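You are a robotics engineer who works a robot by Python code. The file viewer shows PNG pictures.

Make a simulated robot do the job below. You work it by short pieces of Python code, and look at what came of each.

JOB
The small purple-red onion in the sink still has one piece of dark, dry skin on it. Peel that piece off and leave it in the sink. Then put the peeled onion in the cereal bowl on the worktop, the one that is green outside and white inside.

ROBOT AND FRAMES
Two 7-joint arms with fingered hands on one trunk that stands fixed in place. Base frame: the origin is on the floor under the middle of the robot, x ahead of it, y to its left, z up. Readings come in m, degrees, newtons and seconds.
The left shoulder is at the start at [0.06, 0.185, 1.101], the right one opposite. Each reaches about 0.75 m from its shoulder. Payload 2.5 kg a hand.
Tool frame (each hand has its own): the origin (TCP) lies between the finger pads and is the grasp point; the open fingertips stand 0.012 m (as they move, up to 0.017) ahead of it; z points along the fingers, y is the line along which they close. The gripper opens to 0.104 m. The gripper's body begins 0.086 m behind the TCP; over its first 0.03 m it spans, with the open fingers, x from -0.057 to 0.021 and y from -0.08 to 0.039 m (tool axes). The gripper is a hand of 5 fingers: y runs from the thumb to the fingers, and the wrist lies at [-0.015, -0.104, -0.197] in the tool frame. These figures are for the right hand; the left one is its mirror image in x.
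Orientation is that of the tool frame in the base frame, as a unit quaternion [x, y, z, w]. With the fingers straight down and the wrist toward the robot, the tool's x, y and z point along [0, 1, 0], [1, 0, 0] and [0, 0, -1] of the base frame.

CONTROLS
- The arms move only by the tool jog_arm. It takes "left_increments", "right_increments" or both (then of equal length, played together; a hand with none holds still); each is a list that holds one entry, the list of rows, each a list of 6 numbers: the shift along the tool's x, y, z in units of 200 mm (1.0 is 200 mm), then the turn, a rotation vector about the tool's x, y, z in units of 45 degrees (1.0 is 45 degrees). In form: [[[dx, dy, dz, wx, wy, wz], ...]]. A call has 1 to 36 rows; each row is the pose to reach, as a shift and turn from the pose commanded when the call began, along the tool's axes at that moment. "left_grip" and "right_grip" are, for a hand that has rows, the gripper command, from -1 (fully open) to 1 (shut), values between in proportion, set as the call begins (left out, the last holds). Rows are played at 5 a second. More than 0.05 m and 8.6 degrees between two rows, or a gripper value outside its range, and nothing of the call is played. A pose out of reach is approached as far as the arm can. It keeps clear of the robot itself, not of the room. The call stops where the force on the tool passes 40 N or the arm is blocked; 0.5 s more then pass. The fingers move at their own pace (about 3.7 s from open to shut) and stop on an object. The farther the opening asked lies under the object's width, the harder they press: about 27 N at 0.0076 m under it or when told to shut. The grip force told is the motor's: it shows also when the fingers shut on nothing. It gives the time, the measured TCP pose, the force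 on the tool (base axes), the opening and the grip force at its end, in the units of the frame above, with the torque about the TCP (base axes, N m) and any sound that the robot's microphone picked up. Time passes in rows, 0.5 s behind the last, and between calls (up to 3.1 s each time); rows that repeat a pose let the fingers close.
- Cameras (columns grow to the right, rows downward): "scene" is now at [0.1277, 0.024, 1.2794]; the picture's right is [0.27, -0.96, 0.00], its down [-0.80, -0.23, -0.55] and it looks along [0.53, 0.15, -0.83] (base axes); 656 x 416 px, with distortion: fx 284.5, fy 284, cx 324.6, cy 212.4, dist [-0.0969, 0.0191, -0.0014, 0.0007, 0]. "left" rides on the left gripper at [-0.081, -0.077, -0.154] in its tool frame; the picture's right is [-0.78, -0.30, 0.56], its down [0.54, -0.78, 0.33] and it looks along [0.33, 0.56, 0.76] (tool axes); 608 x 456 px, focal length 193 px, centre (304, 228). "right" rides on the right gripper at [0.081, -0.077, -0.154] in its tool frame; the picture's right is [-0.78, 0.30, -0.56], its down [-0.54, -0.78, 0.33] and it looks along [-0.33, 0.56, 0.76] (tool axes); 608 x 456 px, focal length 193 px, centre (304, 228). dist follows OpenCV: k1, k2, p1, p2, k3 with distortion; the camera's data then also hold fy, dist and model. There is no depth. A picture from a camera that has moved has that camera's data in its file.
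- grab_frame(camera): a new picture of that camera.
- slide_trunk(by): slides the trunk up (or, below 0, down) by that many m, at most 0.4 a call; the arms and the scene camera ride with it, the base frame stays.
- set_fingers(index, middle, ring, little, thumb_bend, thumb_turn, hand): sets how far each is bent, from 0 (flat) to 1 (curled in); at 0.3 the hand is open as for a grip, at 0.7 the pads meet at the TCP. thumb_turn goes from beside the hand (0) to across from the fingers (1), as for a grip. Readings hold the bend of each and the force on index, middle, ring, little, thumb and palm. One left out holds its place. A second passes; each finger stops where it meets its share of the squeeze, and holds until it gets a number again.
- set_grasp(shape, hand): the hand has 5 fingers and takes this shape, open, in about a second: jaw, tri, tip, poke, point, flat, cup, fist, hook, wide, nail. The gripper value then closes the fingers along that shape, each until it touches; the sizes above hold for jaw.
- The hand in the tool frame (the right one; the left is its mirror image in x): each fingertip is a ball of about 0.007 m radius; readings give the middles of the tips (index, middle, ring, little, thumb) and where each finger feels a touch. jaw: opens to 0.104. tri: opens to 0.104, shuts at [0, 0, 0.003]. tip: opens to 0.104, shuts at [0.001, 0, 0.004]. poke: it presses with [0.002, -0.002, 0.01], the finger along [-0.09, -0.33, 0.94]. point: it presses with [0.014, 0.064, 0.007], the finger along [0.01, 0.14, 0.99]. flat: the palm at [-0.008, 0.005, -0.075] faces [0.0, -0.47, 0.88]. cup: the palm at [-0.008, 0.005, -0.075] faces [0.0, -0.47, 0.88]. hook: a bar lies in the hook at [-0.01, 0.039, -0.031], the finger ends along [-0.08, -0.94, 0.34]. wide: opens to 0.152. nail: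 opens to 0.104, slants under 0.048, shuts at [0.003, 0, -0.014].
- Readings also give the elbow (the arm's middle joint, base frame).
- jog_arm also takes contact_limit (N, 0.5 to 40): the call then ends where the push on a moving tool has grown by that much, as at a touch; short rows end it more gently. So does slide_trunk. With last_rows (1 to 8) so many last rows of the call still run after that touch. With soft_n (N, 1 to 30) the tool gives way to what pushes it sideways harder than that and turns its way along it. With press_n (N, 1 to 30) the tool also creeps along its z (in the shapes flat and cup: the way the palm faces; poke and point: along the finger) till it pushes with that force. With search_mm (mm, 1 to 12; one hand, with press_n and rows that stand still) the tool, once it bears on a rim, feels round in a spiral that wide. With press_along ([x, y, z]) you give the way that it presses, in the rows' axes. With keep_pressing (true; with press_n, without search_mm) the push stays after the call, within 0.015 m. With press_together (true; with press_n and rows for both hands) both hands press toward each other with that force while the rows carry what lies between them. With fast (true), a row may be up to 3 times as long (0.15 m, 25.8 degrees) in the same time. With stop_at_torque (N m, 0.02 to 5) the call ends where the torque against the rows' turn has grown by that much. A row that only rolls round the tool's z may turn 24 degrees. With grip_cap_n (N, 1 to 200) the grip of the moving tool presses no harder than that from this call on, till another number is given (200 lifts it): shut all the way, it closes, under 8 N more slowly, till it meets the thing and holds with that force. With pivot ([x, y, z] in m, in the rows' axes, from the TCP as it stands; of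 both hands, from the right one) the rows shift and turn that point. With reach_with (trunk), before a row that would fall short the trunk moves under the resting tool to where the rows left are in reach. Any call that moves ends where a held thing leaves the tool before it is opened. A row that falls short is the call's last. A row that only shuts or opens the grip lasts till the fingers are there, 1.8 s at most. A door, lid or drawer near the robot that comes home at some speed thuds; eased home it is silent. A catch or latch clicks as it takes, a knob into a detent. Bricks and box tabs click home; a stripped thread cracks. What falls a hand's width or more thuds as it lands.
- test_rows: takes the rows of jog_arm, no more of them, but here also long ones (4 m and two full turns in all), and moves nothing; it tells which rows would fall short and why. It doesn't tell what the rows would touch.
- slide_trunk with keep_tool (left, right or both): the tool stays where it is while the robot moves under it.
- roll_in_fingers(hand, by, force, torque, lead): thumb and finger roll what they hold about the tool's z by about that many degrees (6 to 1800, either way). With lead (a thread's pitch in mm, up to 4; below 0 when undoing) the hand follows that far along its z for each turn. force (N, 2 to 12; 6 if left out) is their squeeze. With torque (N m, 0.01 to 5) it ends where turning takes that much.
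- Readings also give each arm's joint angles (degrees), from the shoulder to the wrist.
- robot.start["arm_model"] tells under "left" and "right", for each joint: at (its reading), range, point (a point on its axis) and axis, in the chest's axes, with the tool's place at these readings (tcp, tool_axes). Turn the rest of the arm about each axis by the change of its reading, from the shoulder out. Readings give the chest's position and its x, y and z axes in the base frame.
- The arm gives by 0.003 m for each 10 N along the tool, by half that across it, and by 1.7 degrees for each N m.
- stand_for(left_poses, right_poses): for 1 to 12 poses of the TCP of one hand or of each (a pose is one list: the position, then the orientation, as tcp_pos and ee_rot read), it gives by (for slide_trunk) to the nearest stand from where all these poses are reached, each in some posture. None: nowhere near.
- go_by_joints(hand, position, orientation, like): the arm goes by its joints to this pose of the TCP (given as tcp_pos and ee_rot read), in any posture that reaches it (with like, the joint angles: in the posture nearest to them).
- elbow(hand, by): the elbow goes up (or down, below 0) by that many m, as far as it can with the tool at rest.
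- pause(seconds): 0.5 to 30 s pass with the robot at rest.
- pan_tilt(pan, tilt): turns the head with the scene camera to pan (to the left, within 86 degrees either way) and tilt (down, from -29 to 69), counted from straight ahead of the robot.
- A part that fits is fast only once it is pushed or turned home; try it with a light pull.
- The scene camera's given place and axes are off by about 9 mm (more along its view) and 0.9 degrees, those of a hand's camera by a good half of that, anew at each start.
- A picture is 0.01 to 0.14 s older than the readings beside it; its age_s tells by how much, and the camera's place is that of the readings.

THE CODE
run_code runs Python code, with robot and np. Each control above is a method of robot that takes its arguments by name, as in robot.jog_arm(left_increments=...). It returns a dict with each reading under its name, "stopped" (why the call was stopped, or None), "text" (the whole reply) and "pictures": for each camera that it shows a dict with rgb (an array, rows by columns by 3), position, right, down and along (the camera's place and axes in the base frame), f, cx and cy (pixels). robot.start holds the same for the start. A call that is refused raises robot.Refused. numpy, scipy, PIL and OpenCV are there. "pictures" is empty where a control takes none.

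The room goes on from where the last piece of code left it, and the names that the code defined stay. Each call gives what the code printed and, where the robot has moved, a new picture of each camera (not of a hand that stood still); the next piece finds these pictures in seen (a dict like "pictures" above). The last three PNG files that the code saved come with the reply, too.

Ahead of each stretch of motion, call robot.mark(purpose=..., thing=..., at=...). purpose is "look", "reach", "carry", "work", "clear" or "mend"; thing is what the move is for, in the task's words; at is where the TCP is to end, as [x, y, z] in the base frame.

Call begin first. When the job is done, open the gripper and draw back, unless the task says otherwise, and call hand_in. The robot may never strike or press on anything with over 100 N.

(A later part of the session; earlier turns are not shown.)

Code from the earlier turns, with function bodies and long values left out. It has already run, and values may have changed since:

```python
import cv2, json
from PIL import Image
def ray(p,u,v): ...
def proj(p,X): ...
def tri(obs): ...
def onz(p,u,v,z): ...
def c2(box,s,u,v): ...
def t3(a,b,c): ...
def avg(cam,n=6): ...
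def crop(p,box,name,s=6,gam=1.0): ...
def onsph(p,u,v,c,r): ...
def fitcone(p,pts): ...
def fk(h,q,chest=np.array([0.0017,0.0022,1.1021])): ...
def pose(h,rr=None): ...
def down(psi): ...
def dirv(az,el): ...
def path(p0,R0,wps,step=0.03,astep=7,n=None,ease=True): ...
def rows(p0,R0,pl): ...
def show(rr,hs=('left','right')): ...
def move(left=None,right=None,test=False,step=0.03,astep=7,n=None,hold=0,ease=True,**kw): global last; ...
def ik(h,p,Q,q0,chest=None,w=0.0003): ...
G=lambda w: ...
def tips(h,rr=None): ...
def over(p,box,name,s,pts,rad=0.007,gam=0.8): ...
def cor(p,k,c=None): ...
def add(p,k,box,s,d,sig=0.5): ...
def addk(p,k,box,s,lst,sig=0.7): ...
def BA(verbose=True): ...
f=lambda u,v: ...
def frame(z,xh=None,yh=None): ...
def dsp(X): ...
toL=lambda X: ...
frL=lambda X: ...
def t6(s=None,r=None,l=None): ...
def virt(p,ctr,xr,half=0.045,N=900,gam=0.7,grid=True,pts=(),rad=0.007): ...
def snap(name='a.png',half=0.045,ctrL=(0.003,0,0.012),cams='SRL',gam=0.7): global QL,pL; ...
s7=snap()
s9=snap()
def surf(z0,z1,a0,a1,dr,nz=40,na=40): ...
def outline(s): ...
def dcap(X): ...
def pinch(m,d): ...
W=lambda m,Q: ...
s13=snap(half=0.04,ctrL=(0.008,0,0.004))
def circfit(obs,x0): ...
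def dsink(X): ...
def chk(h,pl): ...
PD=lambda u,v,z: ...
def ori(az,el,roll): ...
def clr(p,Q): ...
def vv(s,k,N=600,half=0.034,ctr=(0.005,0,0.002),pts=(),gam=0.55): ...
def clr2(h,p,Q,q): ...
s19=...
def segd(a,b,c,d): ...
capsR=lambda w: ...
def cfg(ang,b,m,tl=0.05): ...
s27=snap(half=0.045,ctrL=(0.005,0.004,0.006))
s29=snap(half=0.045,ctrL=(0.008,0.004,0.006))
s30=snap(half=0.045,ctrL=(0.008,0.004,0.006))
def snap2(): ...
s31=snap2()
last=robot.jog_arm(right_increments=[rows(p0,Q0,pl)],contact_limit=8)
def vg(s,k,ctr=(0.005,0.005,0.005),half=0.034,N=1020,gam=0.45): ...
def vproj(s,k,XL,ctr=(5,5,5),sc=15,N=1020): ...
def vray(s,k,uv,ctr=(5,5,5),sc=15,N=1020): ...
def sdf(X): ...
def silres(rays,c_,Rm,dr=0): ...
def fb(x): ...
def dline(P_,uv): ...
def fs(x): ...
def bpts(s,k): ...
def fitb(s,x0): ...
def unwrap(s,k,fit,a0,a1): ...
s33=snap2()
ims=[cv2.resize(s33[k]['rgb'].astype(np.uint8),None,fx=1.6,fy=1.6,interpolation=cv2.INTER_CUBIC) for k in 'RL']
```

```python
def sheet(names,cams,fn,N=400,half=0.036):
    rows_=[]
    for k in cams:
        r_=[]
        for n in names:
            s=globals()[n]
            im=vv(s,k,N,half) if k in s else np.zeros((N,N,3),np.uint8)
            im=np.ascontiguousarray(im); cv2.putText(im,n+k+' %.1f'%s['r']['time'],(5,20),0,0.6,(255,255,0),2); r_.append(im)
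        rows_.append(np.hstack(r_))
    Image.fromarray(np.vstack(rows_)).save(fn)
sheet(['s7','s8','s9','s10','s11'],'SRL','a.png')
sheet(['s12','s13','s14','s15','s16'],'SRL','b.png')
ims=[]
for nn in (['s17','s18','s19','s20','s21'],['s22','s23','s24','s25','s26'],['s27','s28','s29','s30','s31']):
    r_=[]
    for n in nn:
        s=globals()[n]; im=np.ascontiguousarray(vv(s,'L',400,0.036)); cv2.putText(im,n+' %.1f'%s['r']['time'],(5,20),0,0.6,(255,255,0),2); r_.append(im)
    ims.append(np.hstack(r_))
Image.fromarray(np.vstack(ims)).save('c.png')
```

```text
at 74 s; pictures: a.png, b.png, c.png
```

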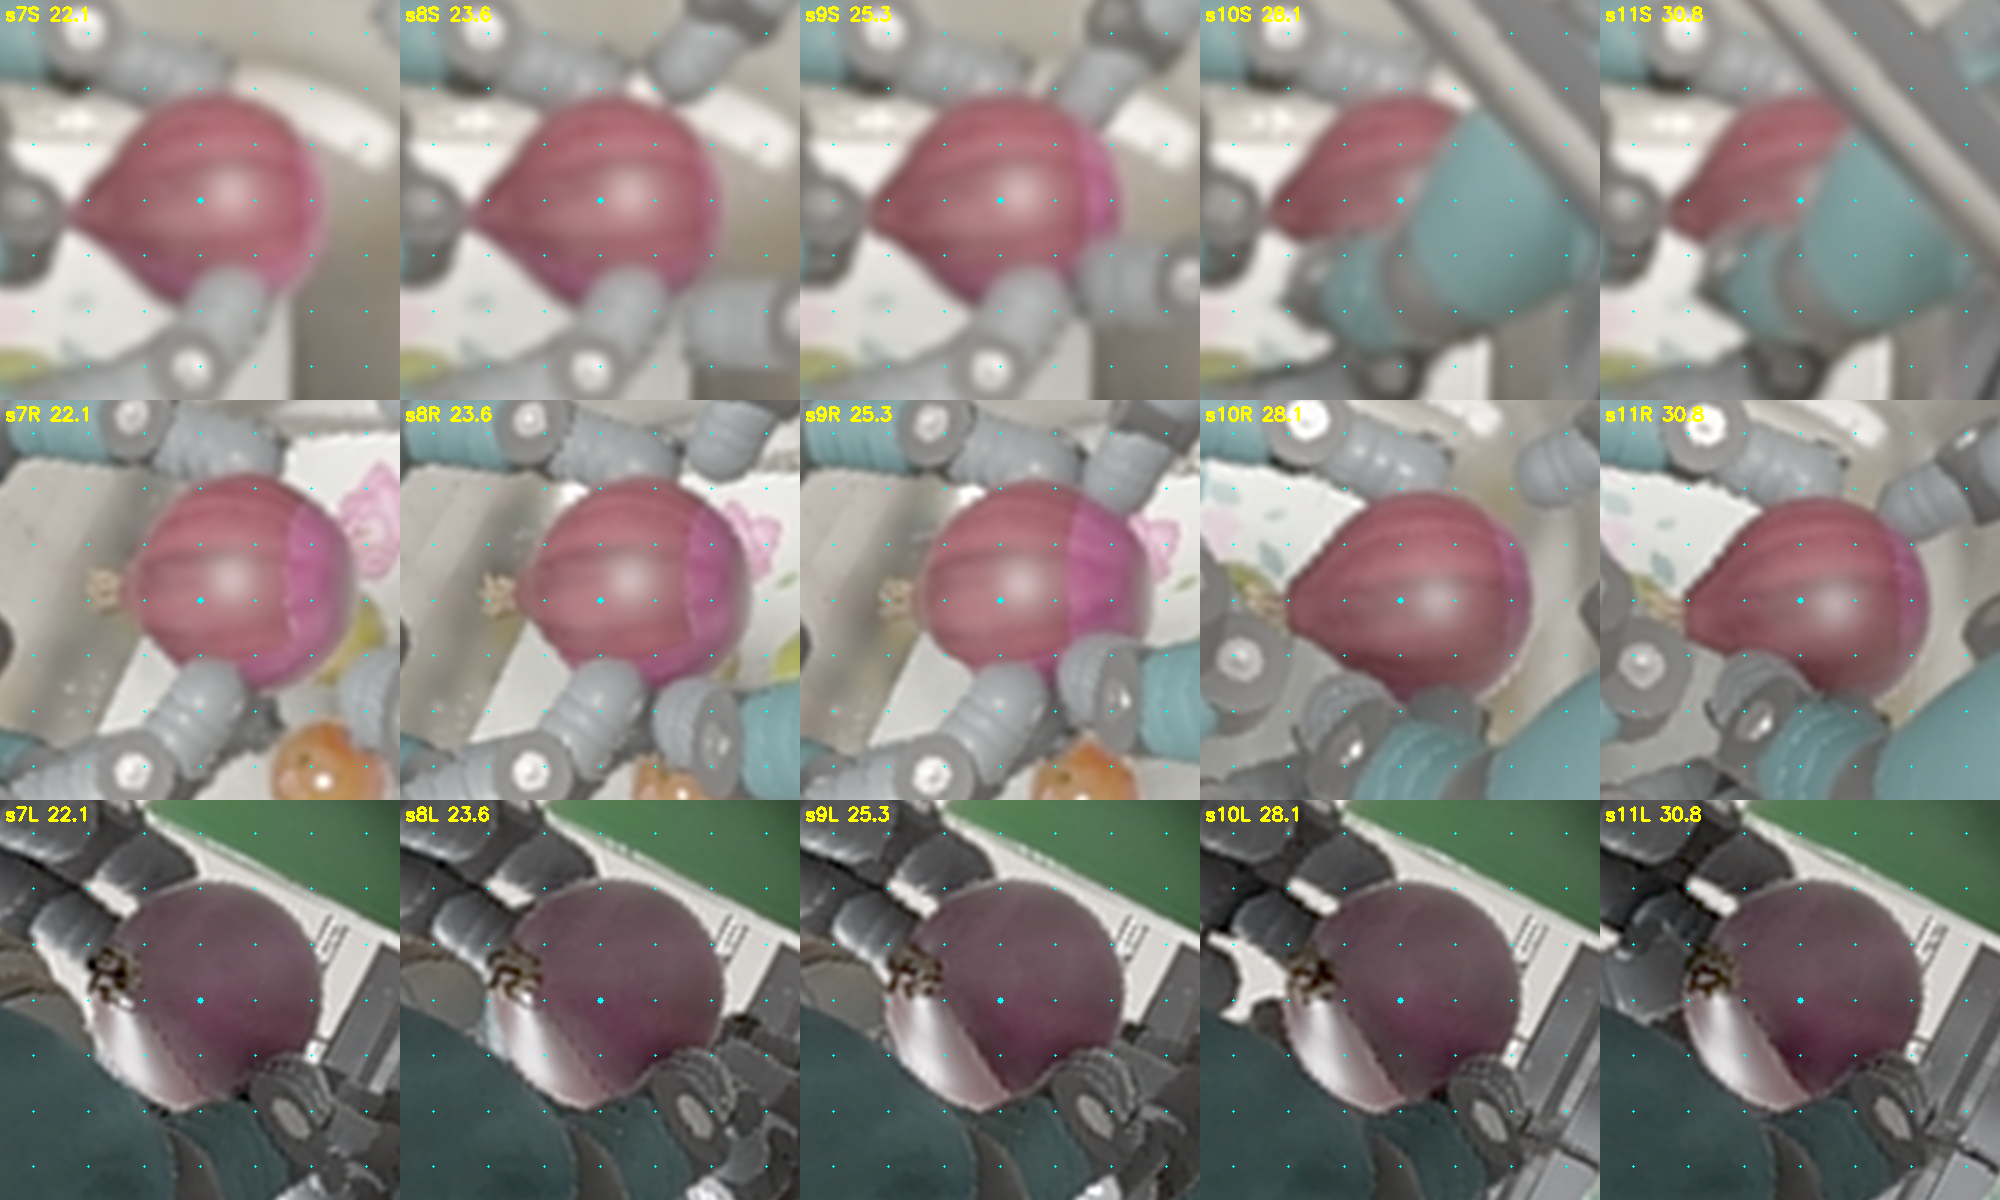

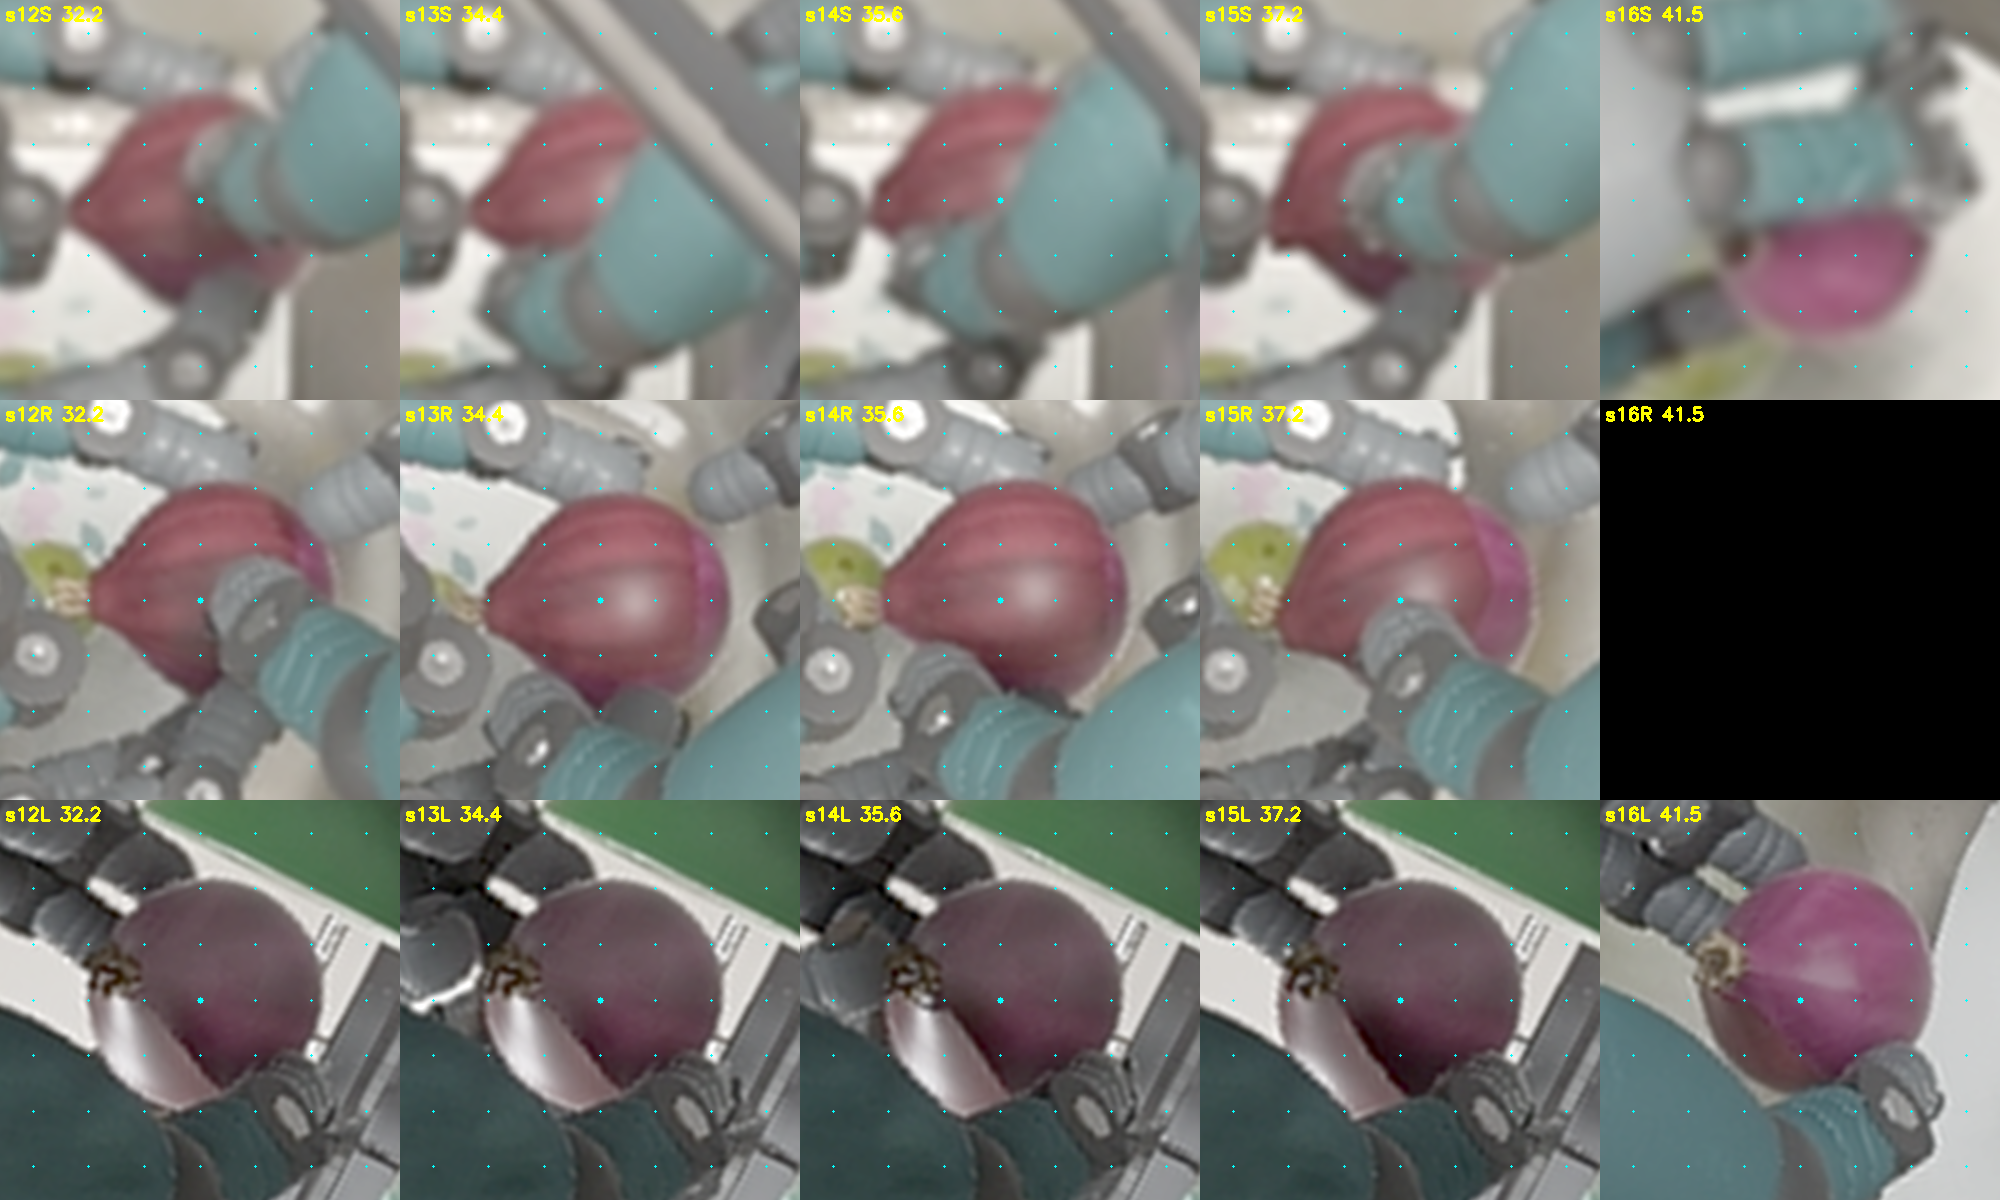

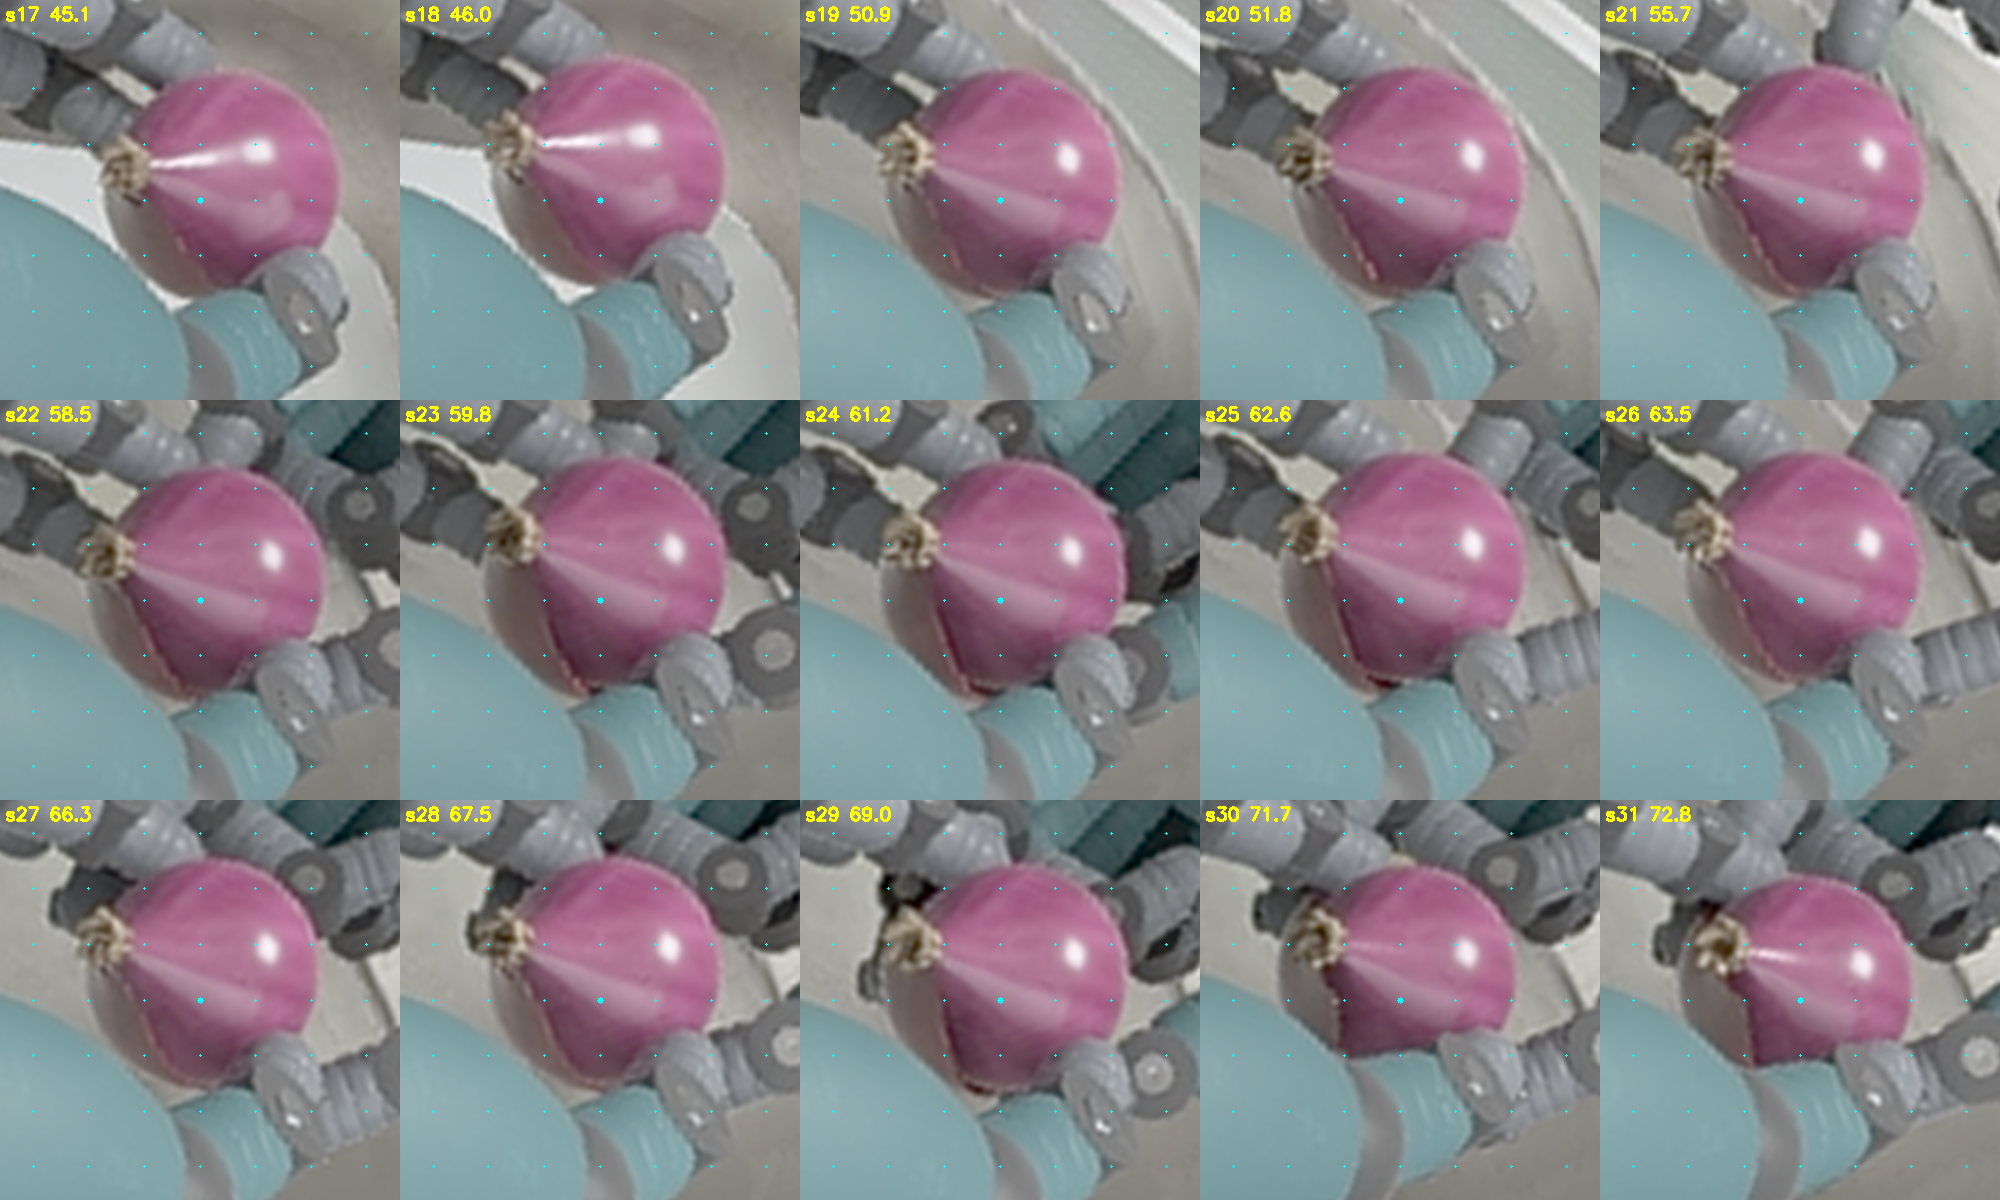

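```python
for i in range(7,34):
    r=globals()['s%d'%i]['r']; p,Q=pose('left',r); f=lambda X:(Q.inv().apply(X-p)*1000).round(0).astype(int).tolist()
    print(i,r['time'],r.get('heard'),'g',Q.inv().apply([0,0,-1]).round(2),'Lf',[r['left_finger forces'][j] for j in (0,1,4)],'Lt',f(tips('left',r)[[0,1,4]]),'| Rf',[r['right_finger forces'][j] for j in (0,4)],'Rt',f(tips('right',r)[[0,4]]),'F_L',Q.inv().apply(r['left_contact_force']).round(1))
print([l for l in s9['r']['text'].split('\n') if 'hear' in l or 'pop' in l])
for i in (16,17,18,19,20,21,26,27): print(i,globals()['s%d'%i]['r']['left_touch'])
```

```text
7 22.1 None g [-0.93  0.34  0.17] Lf [6.6, 5.2, 12.3] Lt [[-9, 21, 3], [9, 22, 4], [0, -25, 3]] | Rf [0.0, 0.0] Rt [[23, -29, 39], [29, 25, 40]] F_L [-0.4  0.2  0.5]
8 23.6 None g [-0.93  0.34  0.17] Lf [7.1, 4.9, 12.2] Lt [[-9, 22, 5], [8, 22, 4], [-1, -25, 3]] | Rf [0.0, 0.0] Rt [[2, -27, 20], [8, 27, 21]] F_L [-0.5 -0.1 -0.1]
9 25.3 pop g [-0.93  0.34  0.17] Lf [7.6, 5.0, 12.5] Lt [[-9, 21, 3], [8, 22, 4], [-1, -25, 3]] | Rf [2.0, 2.1] Rt [[5, -20, 19], [10, 17, 20]] F_L [-0.9  0.  -0.3]
10 28.1 None g [-0.93  0.33  0.17] Lf [7.0, 5.7, 12.6] Lt [[-9, 21, 3], [8, 22, 4], [0, -25, 3]] | Rf [0.1, 0.0] Rt [[17, -22, 24], [19, 22, -17]] F_L [-1.  -0.3 -1.1]
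11 30.8 None g [-0.93  0.34  0.17] Lf [7.6, 5.1, 11.7] Lt [[-9, 21, 3], [8, 22, 4], [-1, -25, 2]] | Rf [3.5, 3.1] Rt [[10, -18, 20], [11, 16, -13]] F_L [-1.5  0.4 -0.1]
12 32.2 None g [-0.93  0.34  0.17] Lf [7.2, 5.0, 12.1] Lt [[-9, 21, 3], [8, 22, 3], [-1, -25, 2]] | Rf [0.1, 0.0] Rt [[32, -15, 19], [33, 10, -4]] F_L [ 0.  -0.1  0.3]
13 34.4 None g [-0.93  0.34  0.17] Lf [7.1, 5.0, 12.0] Lt [[-9, 21, 3], [8, 22, 3], [-1, -25, 2]] | Rf [0.0, 0.0] Rt [[7, -22, 25], [9, 19, -15]] F_L [-0.1 -0.4 -0.1]
14 35.6 None g [-0.93  0.33  0.17] Lf [7.6, 5.3, 11.8] Lt [[-9, 21, 3], [8, 22, 3], [-1, -25, 2]] | Rf [4.0, 3.2] Rt [[4, -21, 18], [8, 16, -14]] F_L [-0.9  1.  -0.9]
15 37.2 None g [-0.93  0.34  0.17] Lf [7.2, 5.0, 12.0] Lt [[-9, 21, 3], [8, 22, 4], [0, -25, 3]] | Rf [0.0, 0.1] Rt [[28, -18, 18], [31, 11, -7]] F_L [ 0.5 -0.5 -0.5]
16 41.5 None g [-0.25 -0.12  0.96] Lf [6.7, 4.5, 11.7] Lt [[-9, 21, 3], [9, 23, 5], [0, -25, 3]] | Rf [0.0, 0.0] Rt [[-41, 510, -131], [-152, 491, -162]] F_L [ 0.1 -0.4  0.9]
17 45.1 None g [0.69 0.12 0.71] Lf [6.6, 5.1, 11.9] Lt [[-9, 21, 3], [9, 22, 5], [0, -25, 3]] | Rf [0.0, 0.1] Rt [[-489, 92, 190], [-498, -22, 218]] F_L [ 0.3 -0.5  0.7]
18 46.0 None g [0.69 0.12 0.71] Lf [8.8, 0.1, 8.4] Lt [[-9, 26, 4], [9, 32, 3], [1, -21, 2]] | Rf [0.1, 0.1] Rt [[-489, 93, 190], [-499, -20, 218]] F_L [-0.  -0.   0.6]
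19 50.9 None g [0.93 0.17 0.32] Lf [8.8, 0.0, 8.5] Lt [[-9, 26, 4], [9, 32, 3], [1, -21, 2]] | Rf [0.1, 0.0] Rt [[-220, -76, 429], [-195, -190, 416]] F_L [ 0.4 -0.1 -0.6]
20 51.8 None g [0.93 0.17 0.32] Lf [6.5, 2.0, 8.3] Lt [[-10, 26, 4], [13, 26, 4], [0, -21, 1]] | Rf [0.0, 0.0] Rt [[-220, -76, 429], [-195, -189, 416]] F_L [-0.1  0.5 -0.5]
21 55.7 None g [0.93 0.17 0.33] Lf [6.7, 2.1, 8.5] Lt [[-10, 26, 4], [13, 26, 4], [0, -21, 1]] | Rf [0.1, 0.0] Rt [[-16, 32, 33], [-22, -21, 35]] F_L [ 0.3  1.1 -0.6]
22 58.5 None g [0.93 0.17 0.33] Lf [6.9, 2.2, 8.6] Lt [[-10, 26, 4], [13, 26, 4], [0, -21, 1]] | Rf [0.6, 0.6] Rt [[14, 19, 22], [9, -18, 22]] F_L [ 0.1 -0.2 -0.4]
23 59.8 None g [0.93 0.17 0.33] Lf [7.3, 3.2, 9.2] Lt [[-10, 26, 4], [13, 26, 4], [0, -21, 1]] | Rf [3.7, 2.3] Rt [[15, 15, 16], [11, -16, 17]] F_L [-0.2  0.5 -4. ]
24 61.2 None g [0.93 0.16 0.33] Lf [7.8, 3.4, 8.3] Lt [[-10, 26, 4], [13, 26, 4], [0, -21, 1]] | Rf [0.0, 0.9] Rt [[23, 13, 14], [20, -12, 14]] F_L [-0.1  1.  -1. ]
25 62.6 None g [0.93 0.16 0.33] Lf [7.3, 2.2, 8.5] Lt [[-10, 26, 4], [13, 26, 4], [0, -21, 1]] | Rf [0.1, 0.0] Rt [[11, 18, 42], [7, -15, 42]] F_L [ 0.9 -0.4  0.3]
26 63.5 None g [0.93 0.16 0.33] Lf [7.9, 0.1, 7.6] Lt [[-10, 27, 5], [12, 33, 5], [0, -22, 2]] | Rf [0.1, 0.1] Rt [[11, 18, 42], [7, -15, 41]] F_L [ 0.2 -0.1  0.2]
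27 66.3 None g [0.93 0.16 0.33] Lf [8.2, 0.0, 9.0] Lt [[-10, 27, 5], [10, 60, 6], [-1, -20, 3]] | Rf [0.0, 0.0] Rt [[10, 34, 6], [8, -23, 17]] F_L [ 0.2 -0.6 -1. ]
28 67.5 None g [0.93 0.16 0.33] Lf [9.2, 0.1, 9.4] Lt [[-10, 27, 5], [10, 60, 6], [0, -20, 2]] | Rf [2.5, 3.3] Rt [[10, 29, 7], [8, -16, 16]] F_L [-0.6 -1.2 -1.6]
29 69.0 None g [0.93 0.16 0.33] Lf [8.1, 0.0, 7.7] Lt [[-10, 27, 5], [10, 60, 6], [0, -20, 2]] | Rf [0.7, 0.6] Rt [[19, 25, 5], [18, -13, 13]] F_L [1.3 1.1 0.2]
30 71.7 None g [0.93 0.16 0.33] Lf [7.8, 0.1, 7.7] Lt [[-7, 29, 7], [11, 72, 0], [-1, -19, 7]] | Rf [0.0, 0.0] Rt [[8, 34, 8], [7, -19, 22]] F_L [-2.6 -2.4 -1.8]
31 72.8 None g [0.93 0.16 0.33] Lf [14.2, 0.0, 6.5] Lt [[-6, 28, 8], [11, 72, 0], [1, -19, 6]] | Rf [3.1, 5.5] Rt [[13, 29, 6], [11, -17, 17]] F_L [-0.6 -1.9 -2.7]
32 74.3 None g [0.93 0.16 0.33] Lf [9.9, 0.1, 6.1] Lt [[-6, 28, 8], [11, 72, 0], [1, -19, 6]] | Rf [3.4, 4.6] Rt [[18, 24, 7], [17, -15, 15]] F_L [-0.1 -1.3 -2.4]
33 74.3 None g [0.93 0.16 0.33] Lf [9.9, 0.1, 6.1] Lt [[-6, 28, 8], [11, 72, 0], [1, -19, 6]] | Rf [3.4, 4.6] Rt [[18, 24, 7], [17, -15, 15]] F_L [-0.1 -1.3 -2.4]
['heard: pop']
16 [[-0.0078, 0.0177, 0.0051], [0.0083, 0.0179, 0.0055], None, None, [0.0002, -0.0199, 0.0034]]
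17 [[-0.0075, 0.0173, 0.0047], [0.0076, 0.0177, 0.0063], None, None, [0.0015, -0.0195, 0.0039]]
18 [[-0.0085, 0.0209, 0.0049], None, None, None, [0.0018, -0.0169, 0.0038]]
19 [[-0.0079, 0.0219, 0.005], None, None, None, [-0.0001, -0.0156, 0.004]]
20 [[-0.0084, 0.0218, 0.0048], [0.0094, 0.0222, 0.0041], None, None, [0.0002, -0.0162, 0.0042]]
21 [[-0.0084, 0.0219, 0.0052], [0.0091, 0.0209, 0.0052], None, None, [-0.0006, -0.0159, 0.0043]]
26 [[-0.0075, 0.0214, 0.0054], None, None, None, [0.0006, -0.0147, 0.005]]
27 [[-0.0076, 0.0236, 0.0052], None, None, None, [0.0012, -0.0158, 0.0043]]
at 74 s; pictures: none, as the robot has not moved
```

```python
pL,QL=pose('left'); C=np.array([3,4.8,9.]); ax=np.array([np.sin(np.radians(16)),0,np.cos(np.radians(16))])
def arc(deg,n,f=0,toward=None):
    p,Q=pose('right'); t0=toL(tips('right')[f])*1000; d=t0-C; R_=np.linalg.norm(d); d/=R_
    a=ax if toward is None else np.array(toward,float); t=a-(a@d)*d; t/=np.linalg.norm(t)
    out=[]
    for th in np.radians(np.linspace(0,deg,n+1)[1:]):
        out.append((p+QL.apply(C+R_*(d*np.cos(th)+t*np.sin(th))-t0)/1000,Q))
    th=np.radians(8); nrm=Q.inv().apply(QL.apply(-(d*np.cos(th)+t*np.sin(th))))
    return out,nrm,R_
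pl,nrm,R_=arc(55,4); chk('right',pl); print(nrm,R_)
robot.mark(purpose='work',thing='piece of dry skin on the onion',at=pl[-1][0].tolist())
last=robot.set_fingers(thumb_bend=0.54,hand='right'); show(last)
s34=snap2()
```

```text
[0.363 0.315 0.89 ] [  74.   -8.  -92.   76. -118.   29.  -92.] 0.0 el [ 0.314 -0.13   1.03 ] sink 0.017 4 tap 0.123 g [-0.81  0.12  0.58]
[0.362 0.31  0.889] [  74.   -6.  -92.   78. -119.   29.  -92.] 0.0 el [ 0.315 -0.135  1.029] sink 0.015 4 tap 0.128 g [-0.81  0.12  0.58]
[0.361 0.304 0.889] [  74.   -5.  -92.   80. -120.   30.  -91.] 0.0 el [ 0.316 -0.142  1.028] sink 0.014 4 tap 0.133 g [-0.81  0.12  0.58]
[0.359 0.299 0.89 ] [  74.   -4.  -92.   82. -121.   30.  -90.] 0.0 el [ 0.317 -0.147  1.027] sink 0.015 4 tap 0.136 g [-0.81  0.12  0.58]
[ 0.5133 -0.7412 -0.4326] 24.379684116097103
t 75.2 stopped None {}
left {'tcp_pos': [0.358, 0.325, 0.9123], 'ee_rot': [0.447, 0.681, -0.398, 0.422], 'contact_force': [-1.7, 0.8, 0.9], 'mean force': [-2.02, 1.18, 1.07], 'torque': [0.0, 0.03, 0.01], 'grip_width': 0.0323, 'grasp_force': 7.4, 'shape': 'fingers', 'bend': [0.51, 0.22, 1.0, 1.0, 0.68, 1.0], 'finger forces': [7.8, 0.0, 0.1, 0.1, 6.0, 0.1], 'fingertips': [[-0.0056, 0.0281, 0.0078], [0.0106, 0.0722, 0.0002], [0.0249, -0.0046, -0.0661], [0.0369, -0.0048, -0.0703], [-0.0002, -0.0204, 0.0059]], 'touch': [[-0.0046, 0.0262, 0.0089], None, None, None, [0.001, -0.0149, 0.007]], 'joint angles': [132.2, 125.4, -133.8, 105.7, 128.7, -50.8, 13.2], 'elbow': [-0.0377, 0.4154, 0.9911]}
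right {'tcp_pos': [0.3625, 0.3207, 0.8929], 'ee_rot': [0.486, 0.745, 0.192, -0.416], 'contact_force': [1.8, -1.1, -1.1], 'mean force': [2.07, -0.8, -1.14], 'torque': [0.02, 0.05, -0.04], 'grip_width': 0.0329, 'grasp_force': 0.4, 'shape': 'fingers', 'bend': [0.59, 1.0, 1.0, 1.0, 0.56, 1.0], 'finger forces': [0.2, 0.0, 0.0, 0.0, 0.1, 0.1], 'fingertips': [[0.0003, 0.0196, 0.0041], [-0.0074, -0.0019, -0.0598], [-0.0259, -0.0045, -0.0654], [-0.0367, -0.0052, -0.0708], [-0.0025, -0.028, 0.0031]], 'touch': [[0.0058, 0.0249, -0.0179], None, None, None, None], 'joint angles': [74.8, -8.4, -92.1, 75.7, -117.9, 29.5, -92.0], 'elbow': [0.3144, -0.1251, 1.0293]}
right tips in L [[ 19.4  25.    5.2]
 [ 19.2 -21.3  16.9]]
touch [array([-1.9, 32. , 11.5])]
at 75 s; pictures: scene, right, a.png
```

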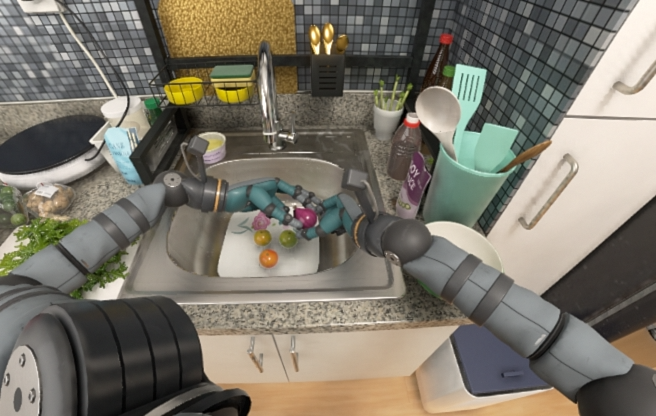

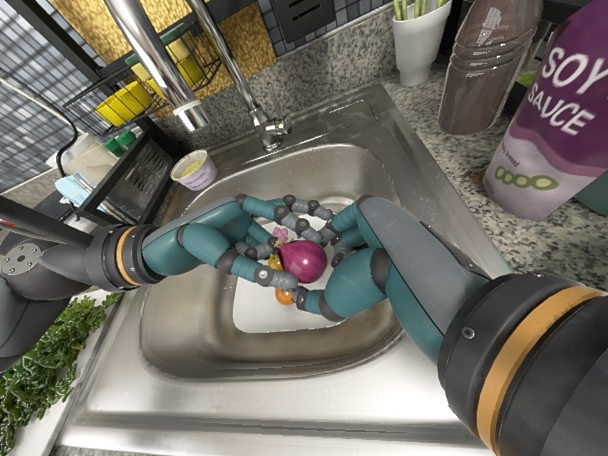

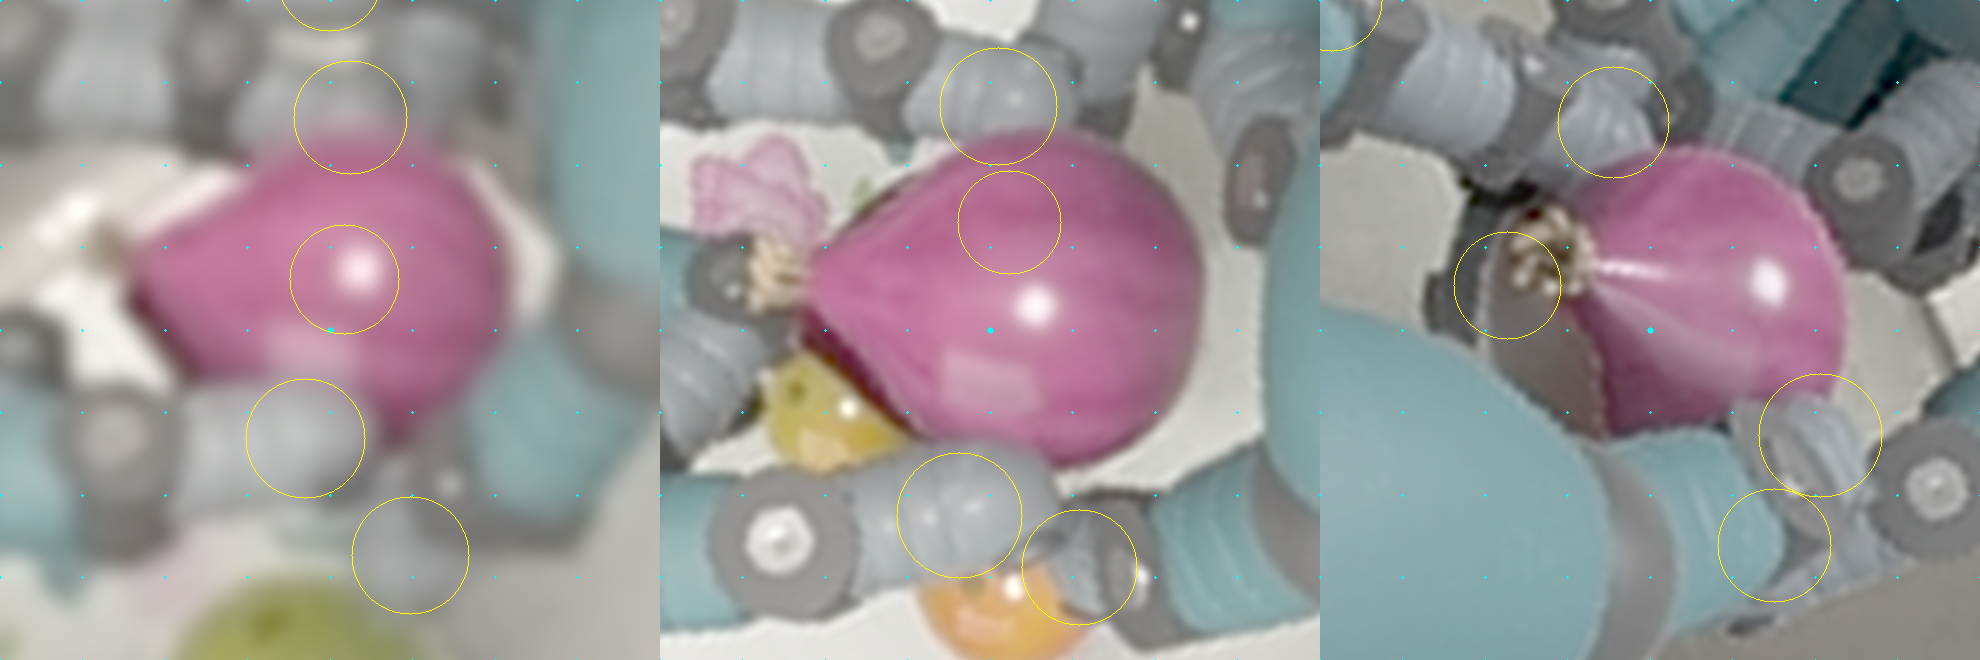

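```python
def arc(deg,n,f=0,toward=None,Rr=None):
    p,Q=pose('right'); t0=toL(tips('right')[f])*1000; d=t0-C; R_=np.linalg.norm(d); d/=R_
    a=ax if toward is None else np.array(toward,float); t=a-(a@d)*d; t/=np.linalg.norm(t)
    out=[]
    for i,th in enumerate(np.radians(np.linspace(0,deg,n+1)[1:])):
        r_=R_ if Rr is None else R_+(Rr-R_)*min(1,(i+1)/2)
        out.append((p+QL.apply(C+r_*(d*np.cos(th)+t*np.sin(th))-t0)/1000,Q))
    th=np.radians(8); nrm=Q.inv().apply(QL.apply(-(d*np.cos(th)+t*np.sin(th))))
    return out,nrm,R_
pl,nrm,R_=arc(36,9,Rr=24.6); print(R_)
last=robot.jog_arm(right_increments=[rows(*pose('right'),pl)],press_n=3,press_along=nrm.tolist()); show(last)
s35=snap2()
```

```text
26.261282885648967
t 77.4 stopped None {}
left {'tcp_pos': [0.3567, 0.3234, 0.9122], 'ee_rot': [0.449, 0.68, -0.397, 0.422], 'contact_force': [-0.7, -0.3, 1.8], 'torque': [-0.04, 0.01, -0.04], 'grip_width': 0.033, 'grasp_force': 5.0, 'shape': 'fingers', 'bend': [0.5, 0.22, 1.0, 1.0, 0.68, 1.0], 'finger forces': [4.6, 0.1, 0.1, 0.1, 5.3, 0.0], 'fingertips': [[-0.0034, 0.0292, 0.0073], [0.0106, 0.0722, 0.0002], [0.0249, -0.0046, -0.0661], [0.0369, -0.0048, -0.0703], [-0.0009, -0.0184, 0.0051]], 'touch': [[-0.0034, 0.0249, 0.0074], None, None, None, [-0.0001, -0.0127, 0.0072]], 'joint angles': [132.3, 125.4, -133.9, 105.7, 128.8, -50.9, 13.2], 'elbow': [-0.0377, 0.4154, 0.9911]}
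right {'tcp_pos': [0.3611, 0.3058, 0.8894], 'ee_rot': [0.485, 0.745, 0.193, -0.415], 'contact_force': [0.9, 0.7, -2.1], 'torque': [-0.03, 0.01, -0.01], 'grip_width': 0.0329, 'grasp_force': 0.3, 'shape': 'fingers', 'bend': [0.59, 1.0, 1.0, 1.0, 0.56, 1.0], 'finger forces': [1.5, 0.0, 0.0, 0.0, 0.1, 0.1], 'fingertips': [[0.0003, 0.0196, 0.0041], [-0.0074, -0.0019, -0.0598], [-0.0259, -0.0045, -0.0654], [-0.0367, -0.0052, -0.0708], [-0.0018, -0.0269, 0.0028]], 'touch': [[0.0038, 0.0182, 0.0019], None, None, None, None], 'joint angles': [74.2, -4.9, -92.2, 80.2, -120.2, 29.9, -90.3], 'elbow': [0.3201, -0.1418, 1.029]}
right tips in L [[ 19.   21.6  18.5]
 [ 18.1 -23.6  29.7]]
touch [array([15.2, 20. , 17. ])]
at 77 s; pictures: scene, right, a.png
```

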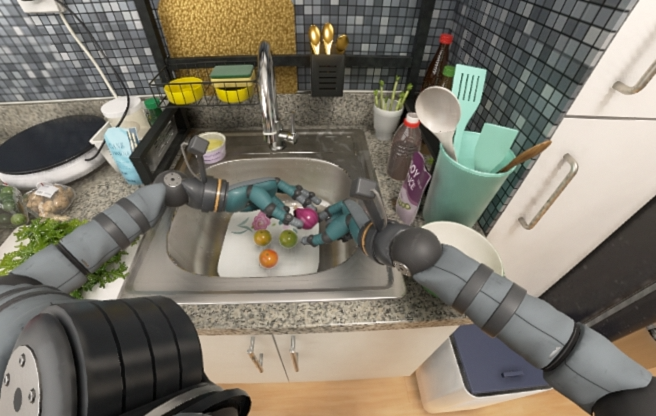

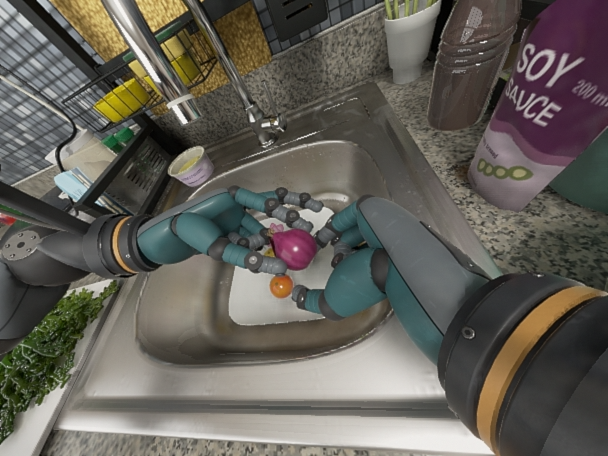

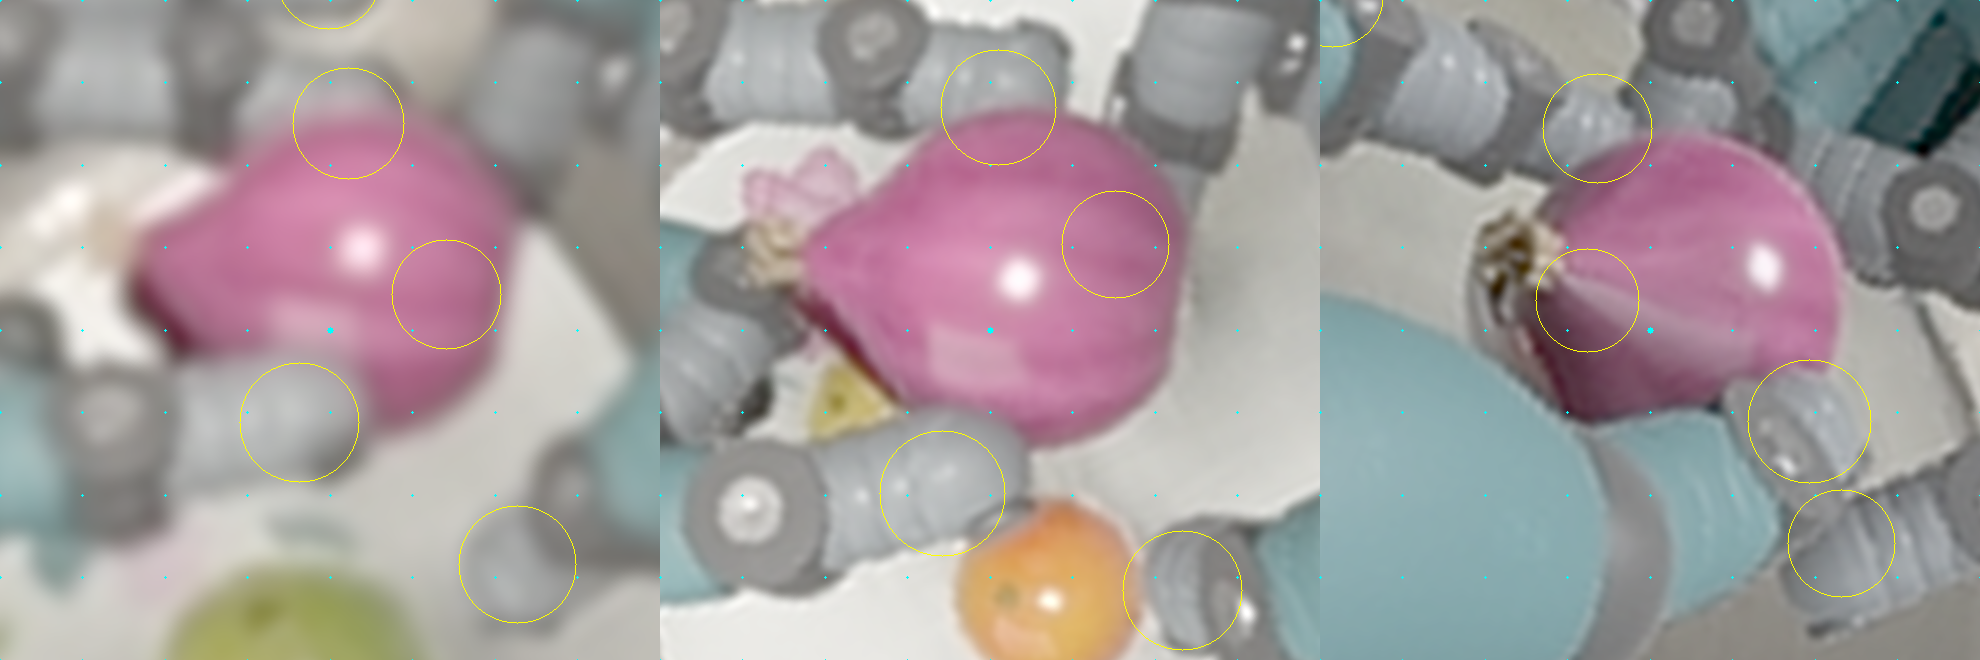

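```python
ims=[]
for s in (s33,s34,s35):
    ims.append(np.vstack([vv(s,k,640,0.024,(0.008,0.002,-0.01),gam=0.45) for k in 'RL']))
Image.fromarray(np.hstack(ims)).save('a.png')
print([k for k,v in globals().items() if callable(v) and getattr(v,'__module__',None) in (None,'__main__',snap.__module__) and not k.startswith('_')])
```

```text
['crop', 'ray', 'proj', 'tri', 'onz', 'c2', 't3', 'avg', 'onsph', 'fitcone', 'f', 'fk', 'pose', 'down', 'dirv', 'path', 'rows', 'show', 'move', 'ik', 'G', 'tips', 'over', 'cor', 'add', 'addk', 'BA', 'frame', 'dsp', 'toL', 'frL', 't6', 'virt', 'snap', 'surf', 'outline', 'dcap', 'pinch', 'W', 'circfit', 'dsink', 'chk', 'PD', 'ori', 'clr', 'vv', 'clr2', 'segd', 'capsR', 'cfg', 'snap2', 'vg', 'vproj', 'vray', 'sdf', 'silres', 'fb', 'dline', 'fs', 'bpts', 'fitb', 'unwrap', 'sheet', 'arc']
at 77 s; pictures: a.png
```

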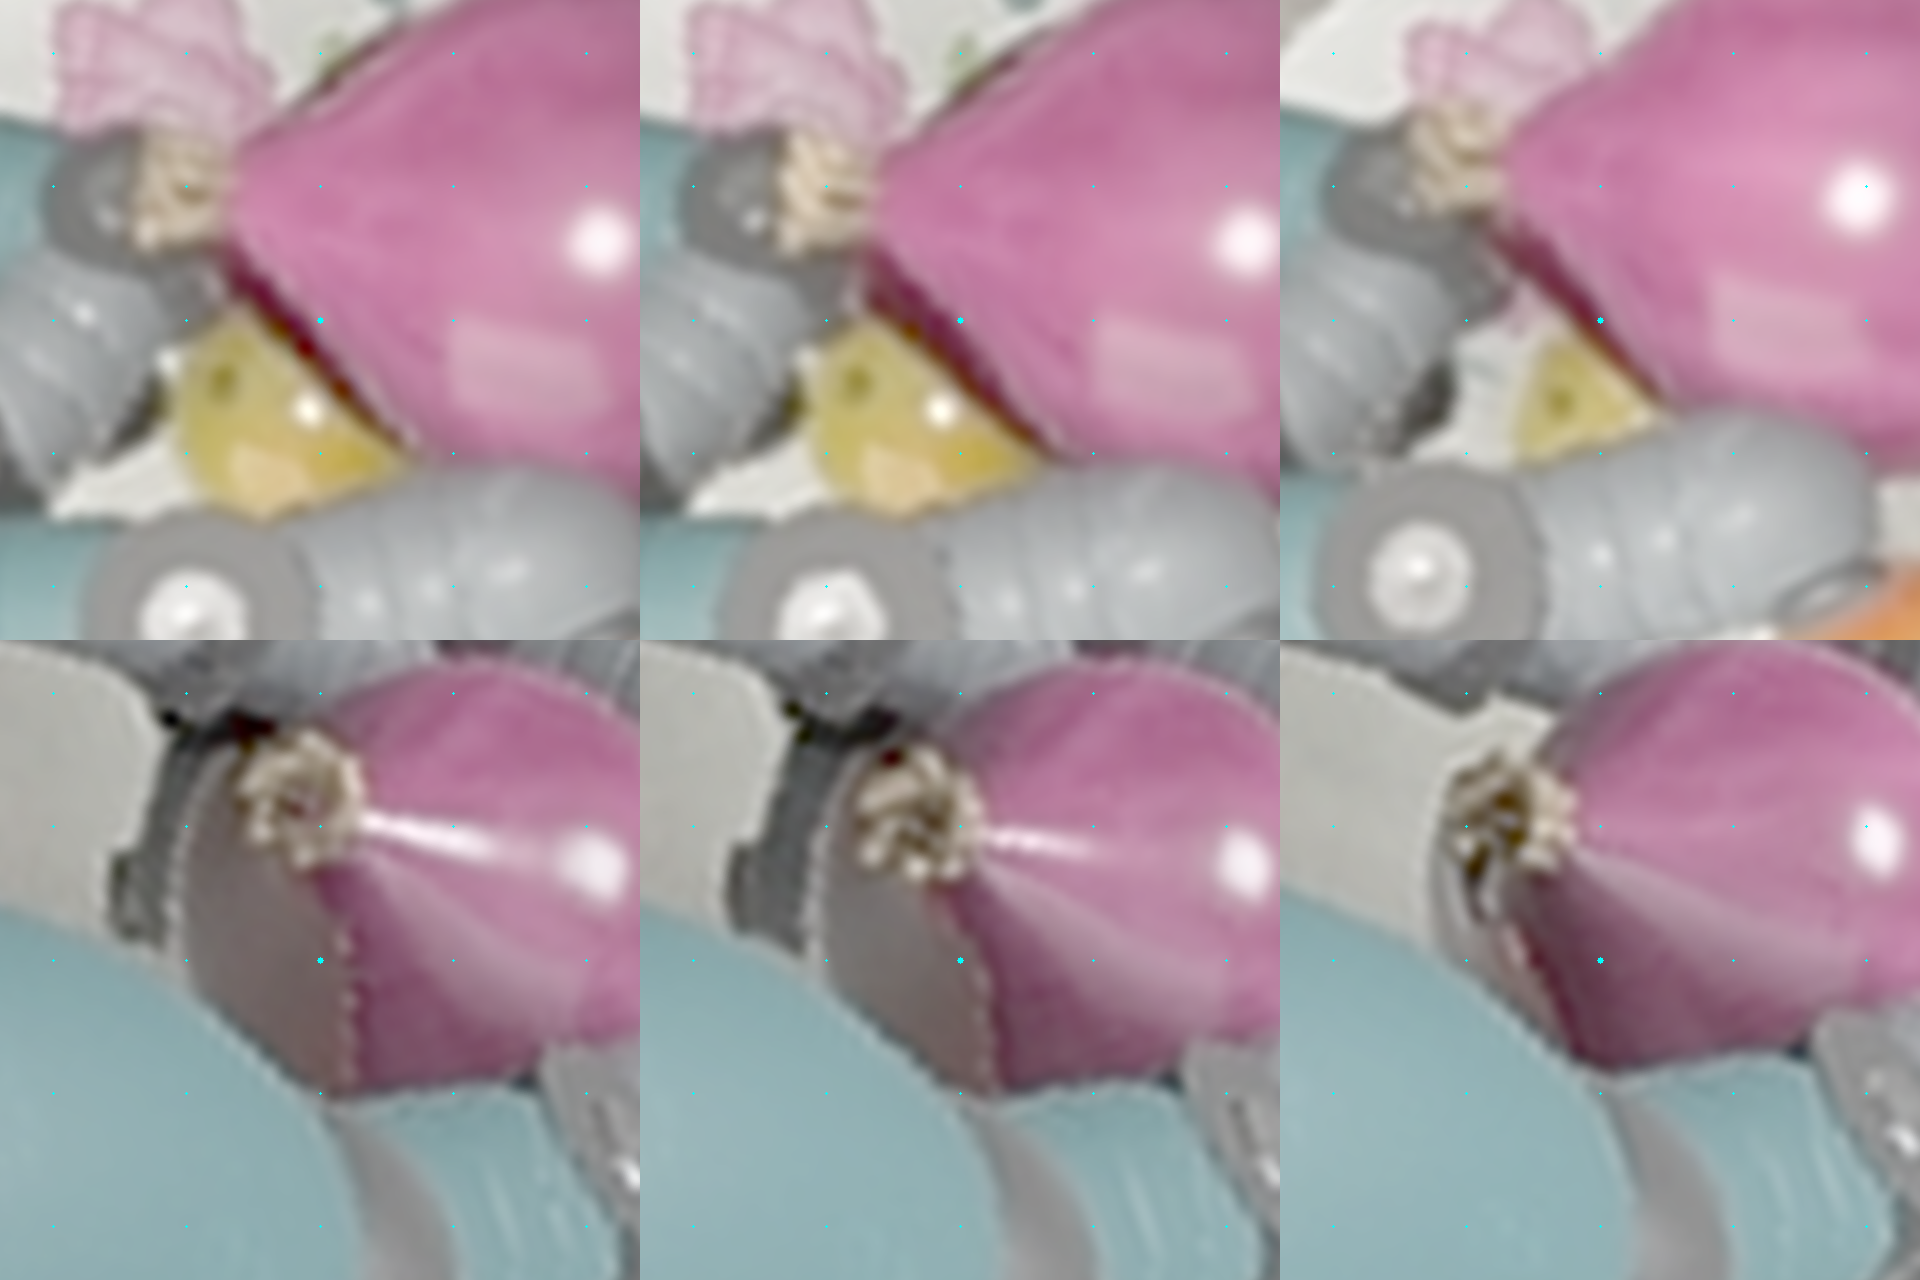

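```python
Image.fromarray(np.hstack([vv(s35,k,900,0.06,(0.02,0.0,-0.025),gam=0.6) for k in 'SR'])).save('a.png')
Image.fromarray(np.hstack([vv(s7,'S',660,0.06,(0.026,0.0,-0.025),gam=0.6),vv(s13,'R',660,0.06,(0.026,0.0,-0.025),gam=0.6),vv(s7,'R',660,0.06,(0.026,0.0,-0.025),gam=0.6)])).save('b.png')
```

```text
at 77 s; pictures: a.png, b.png
```

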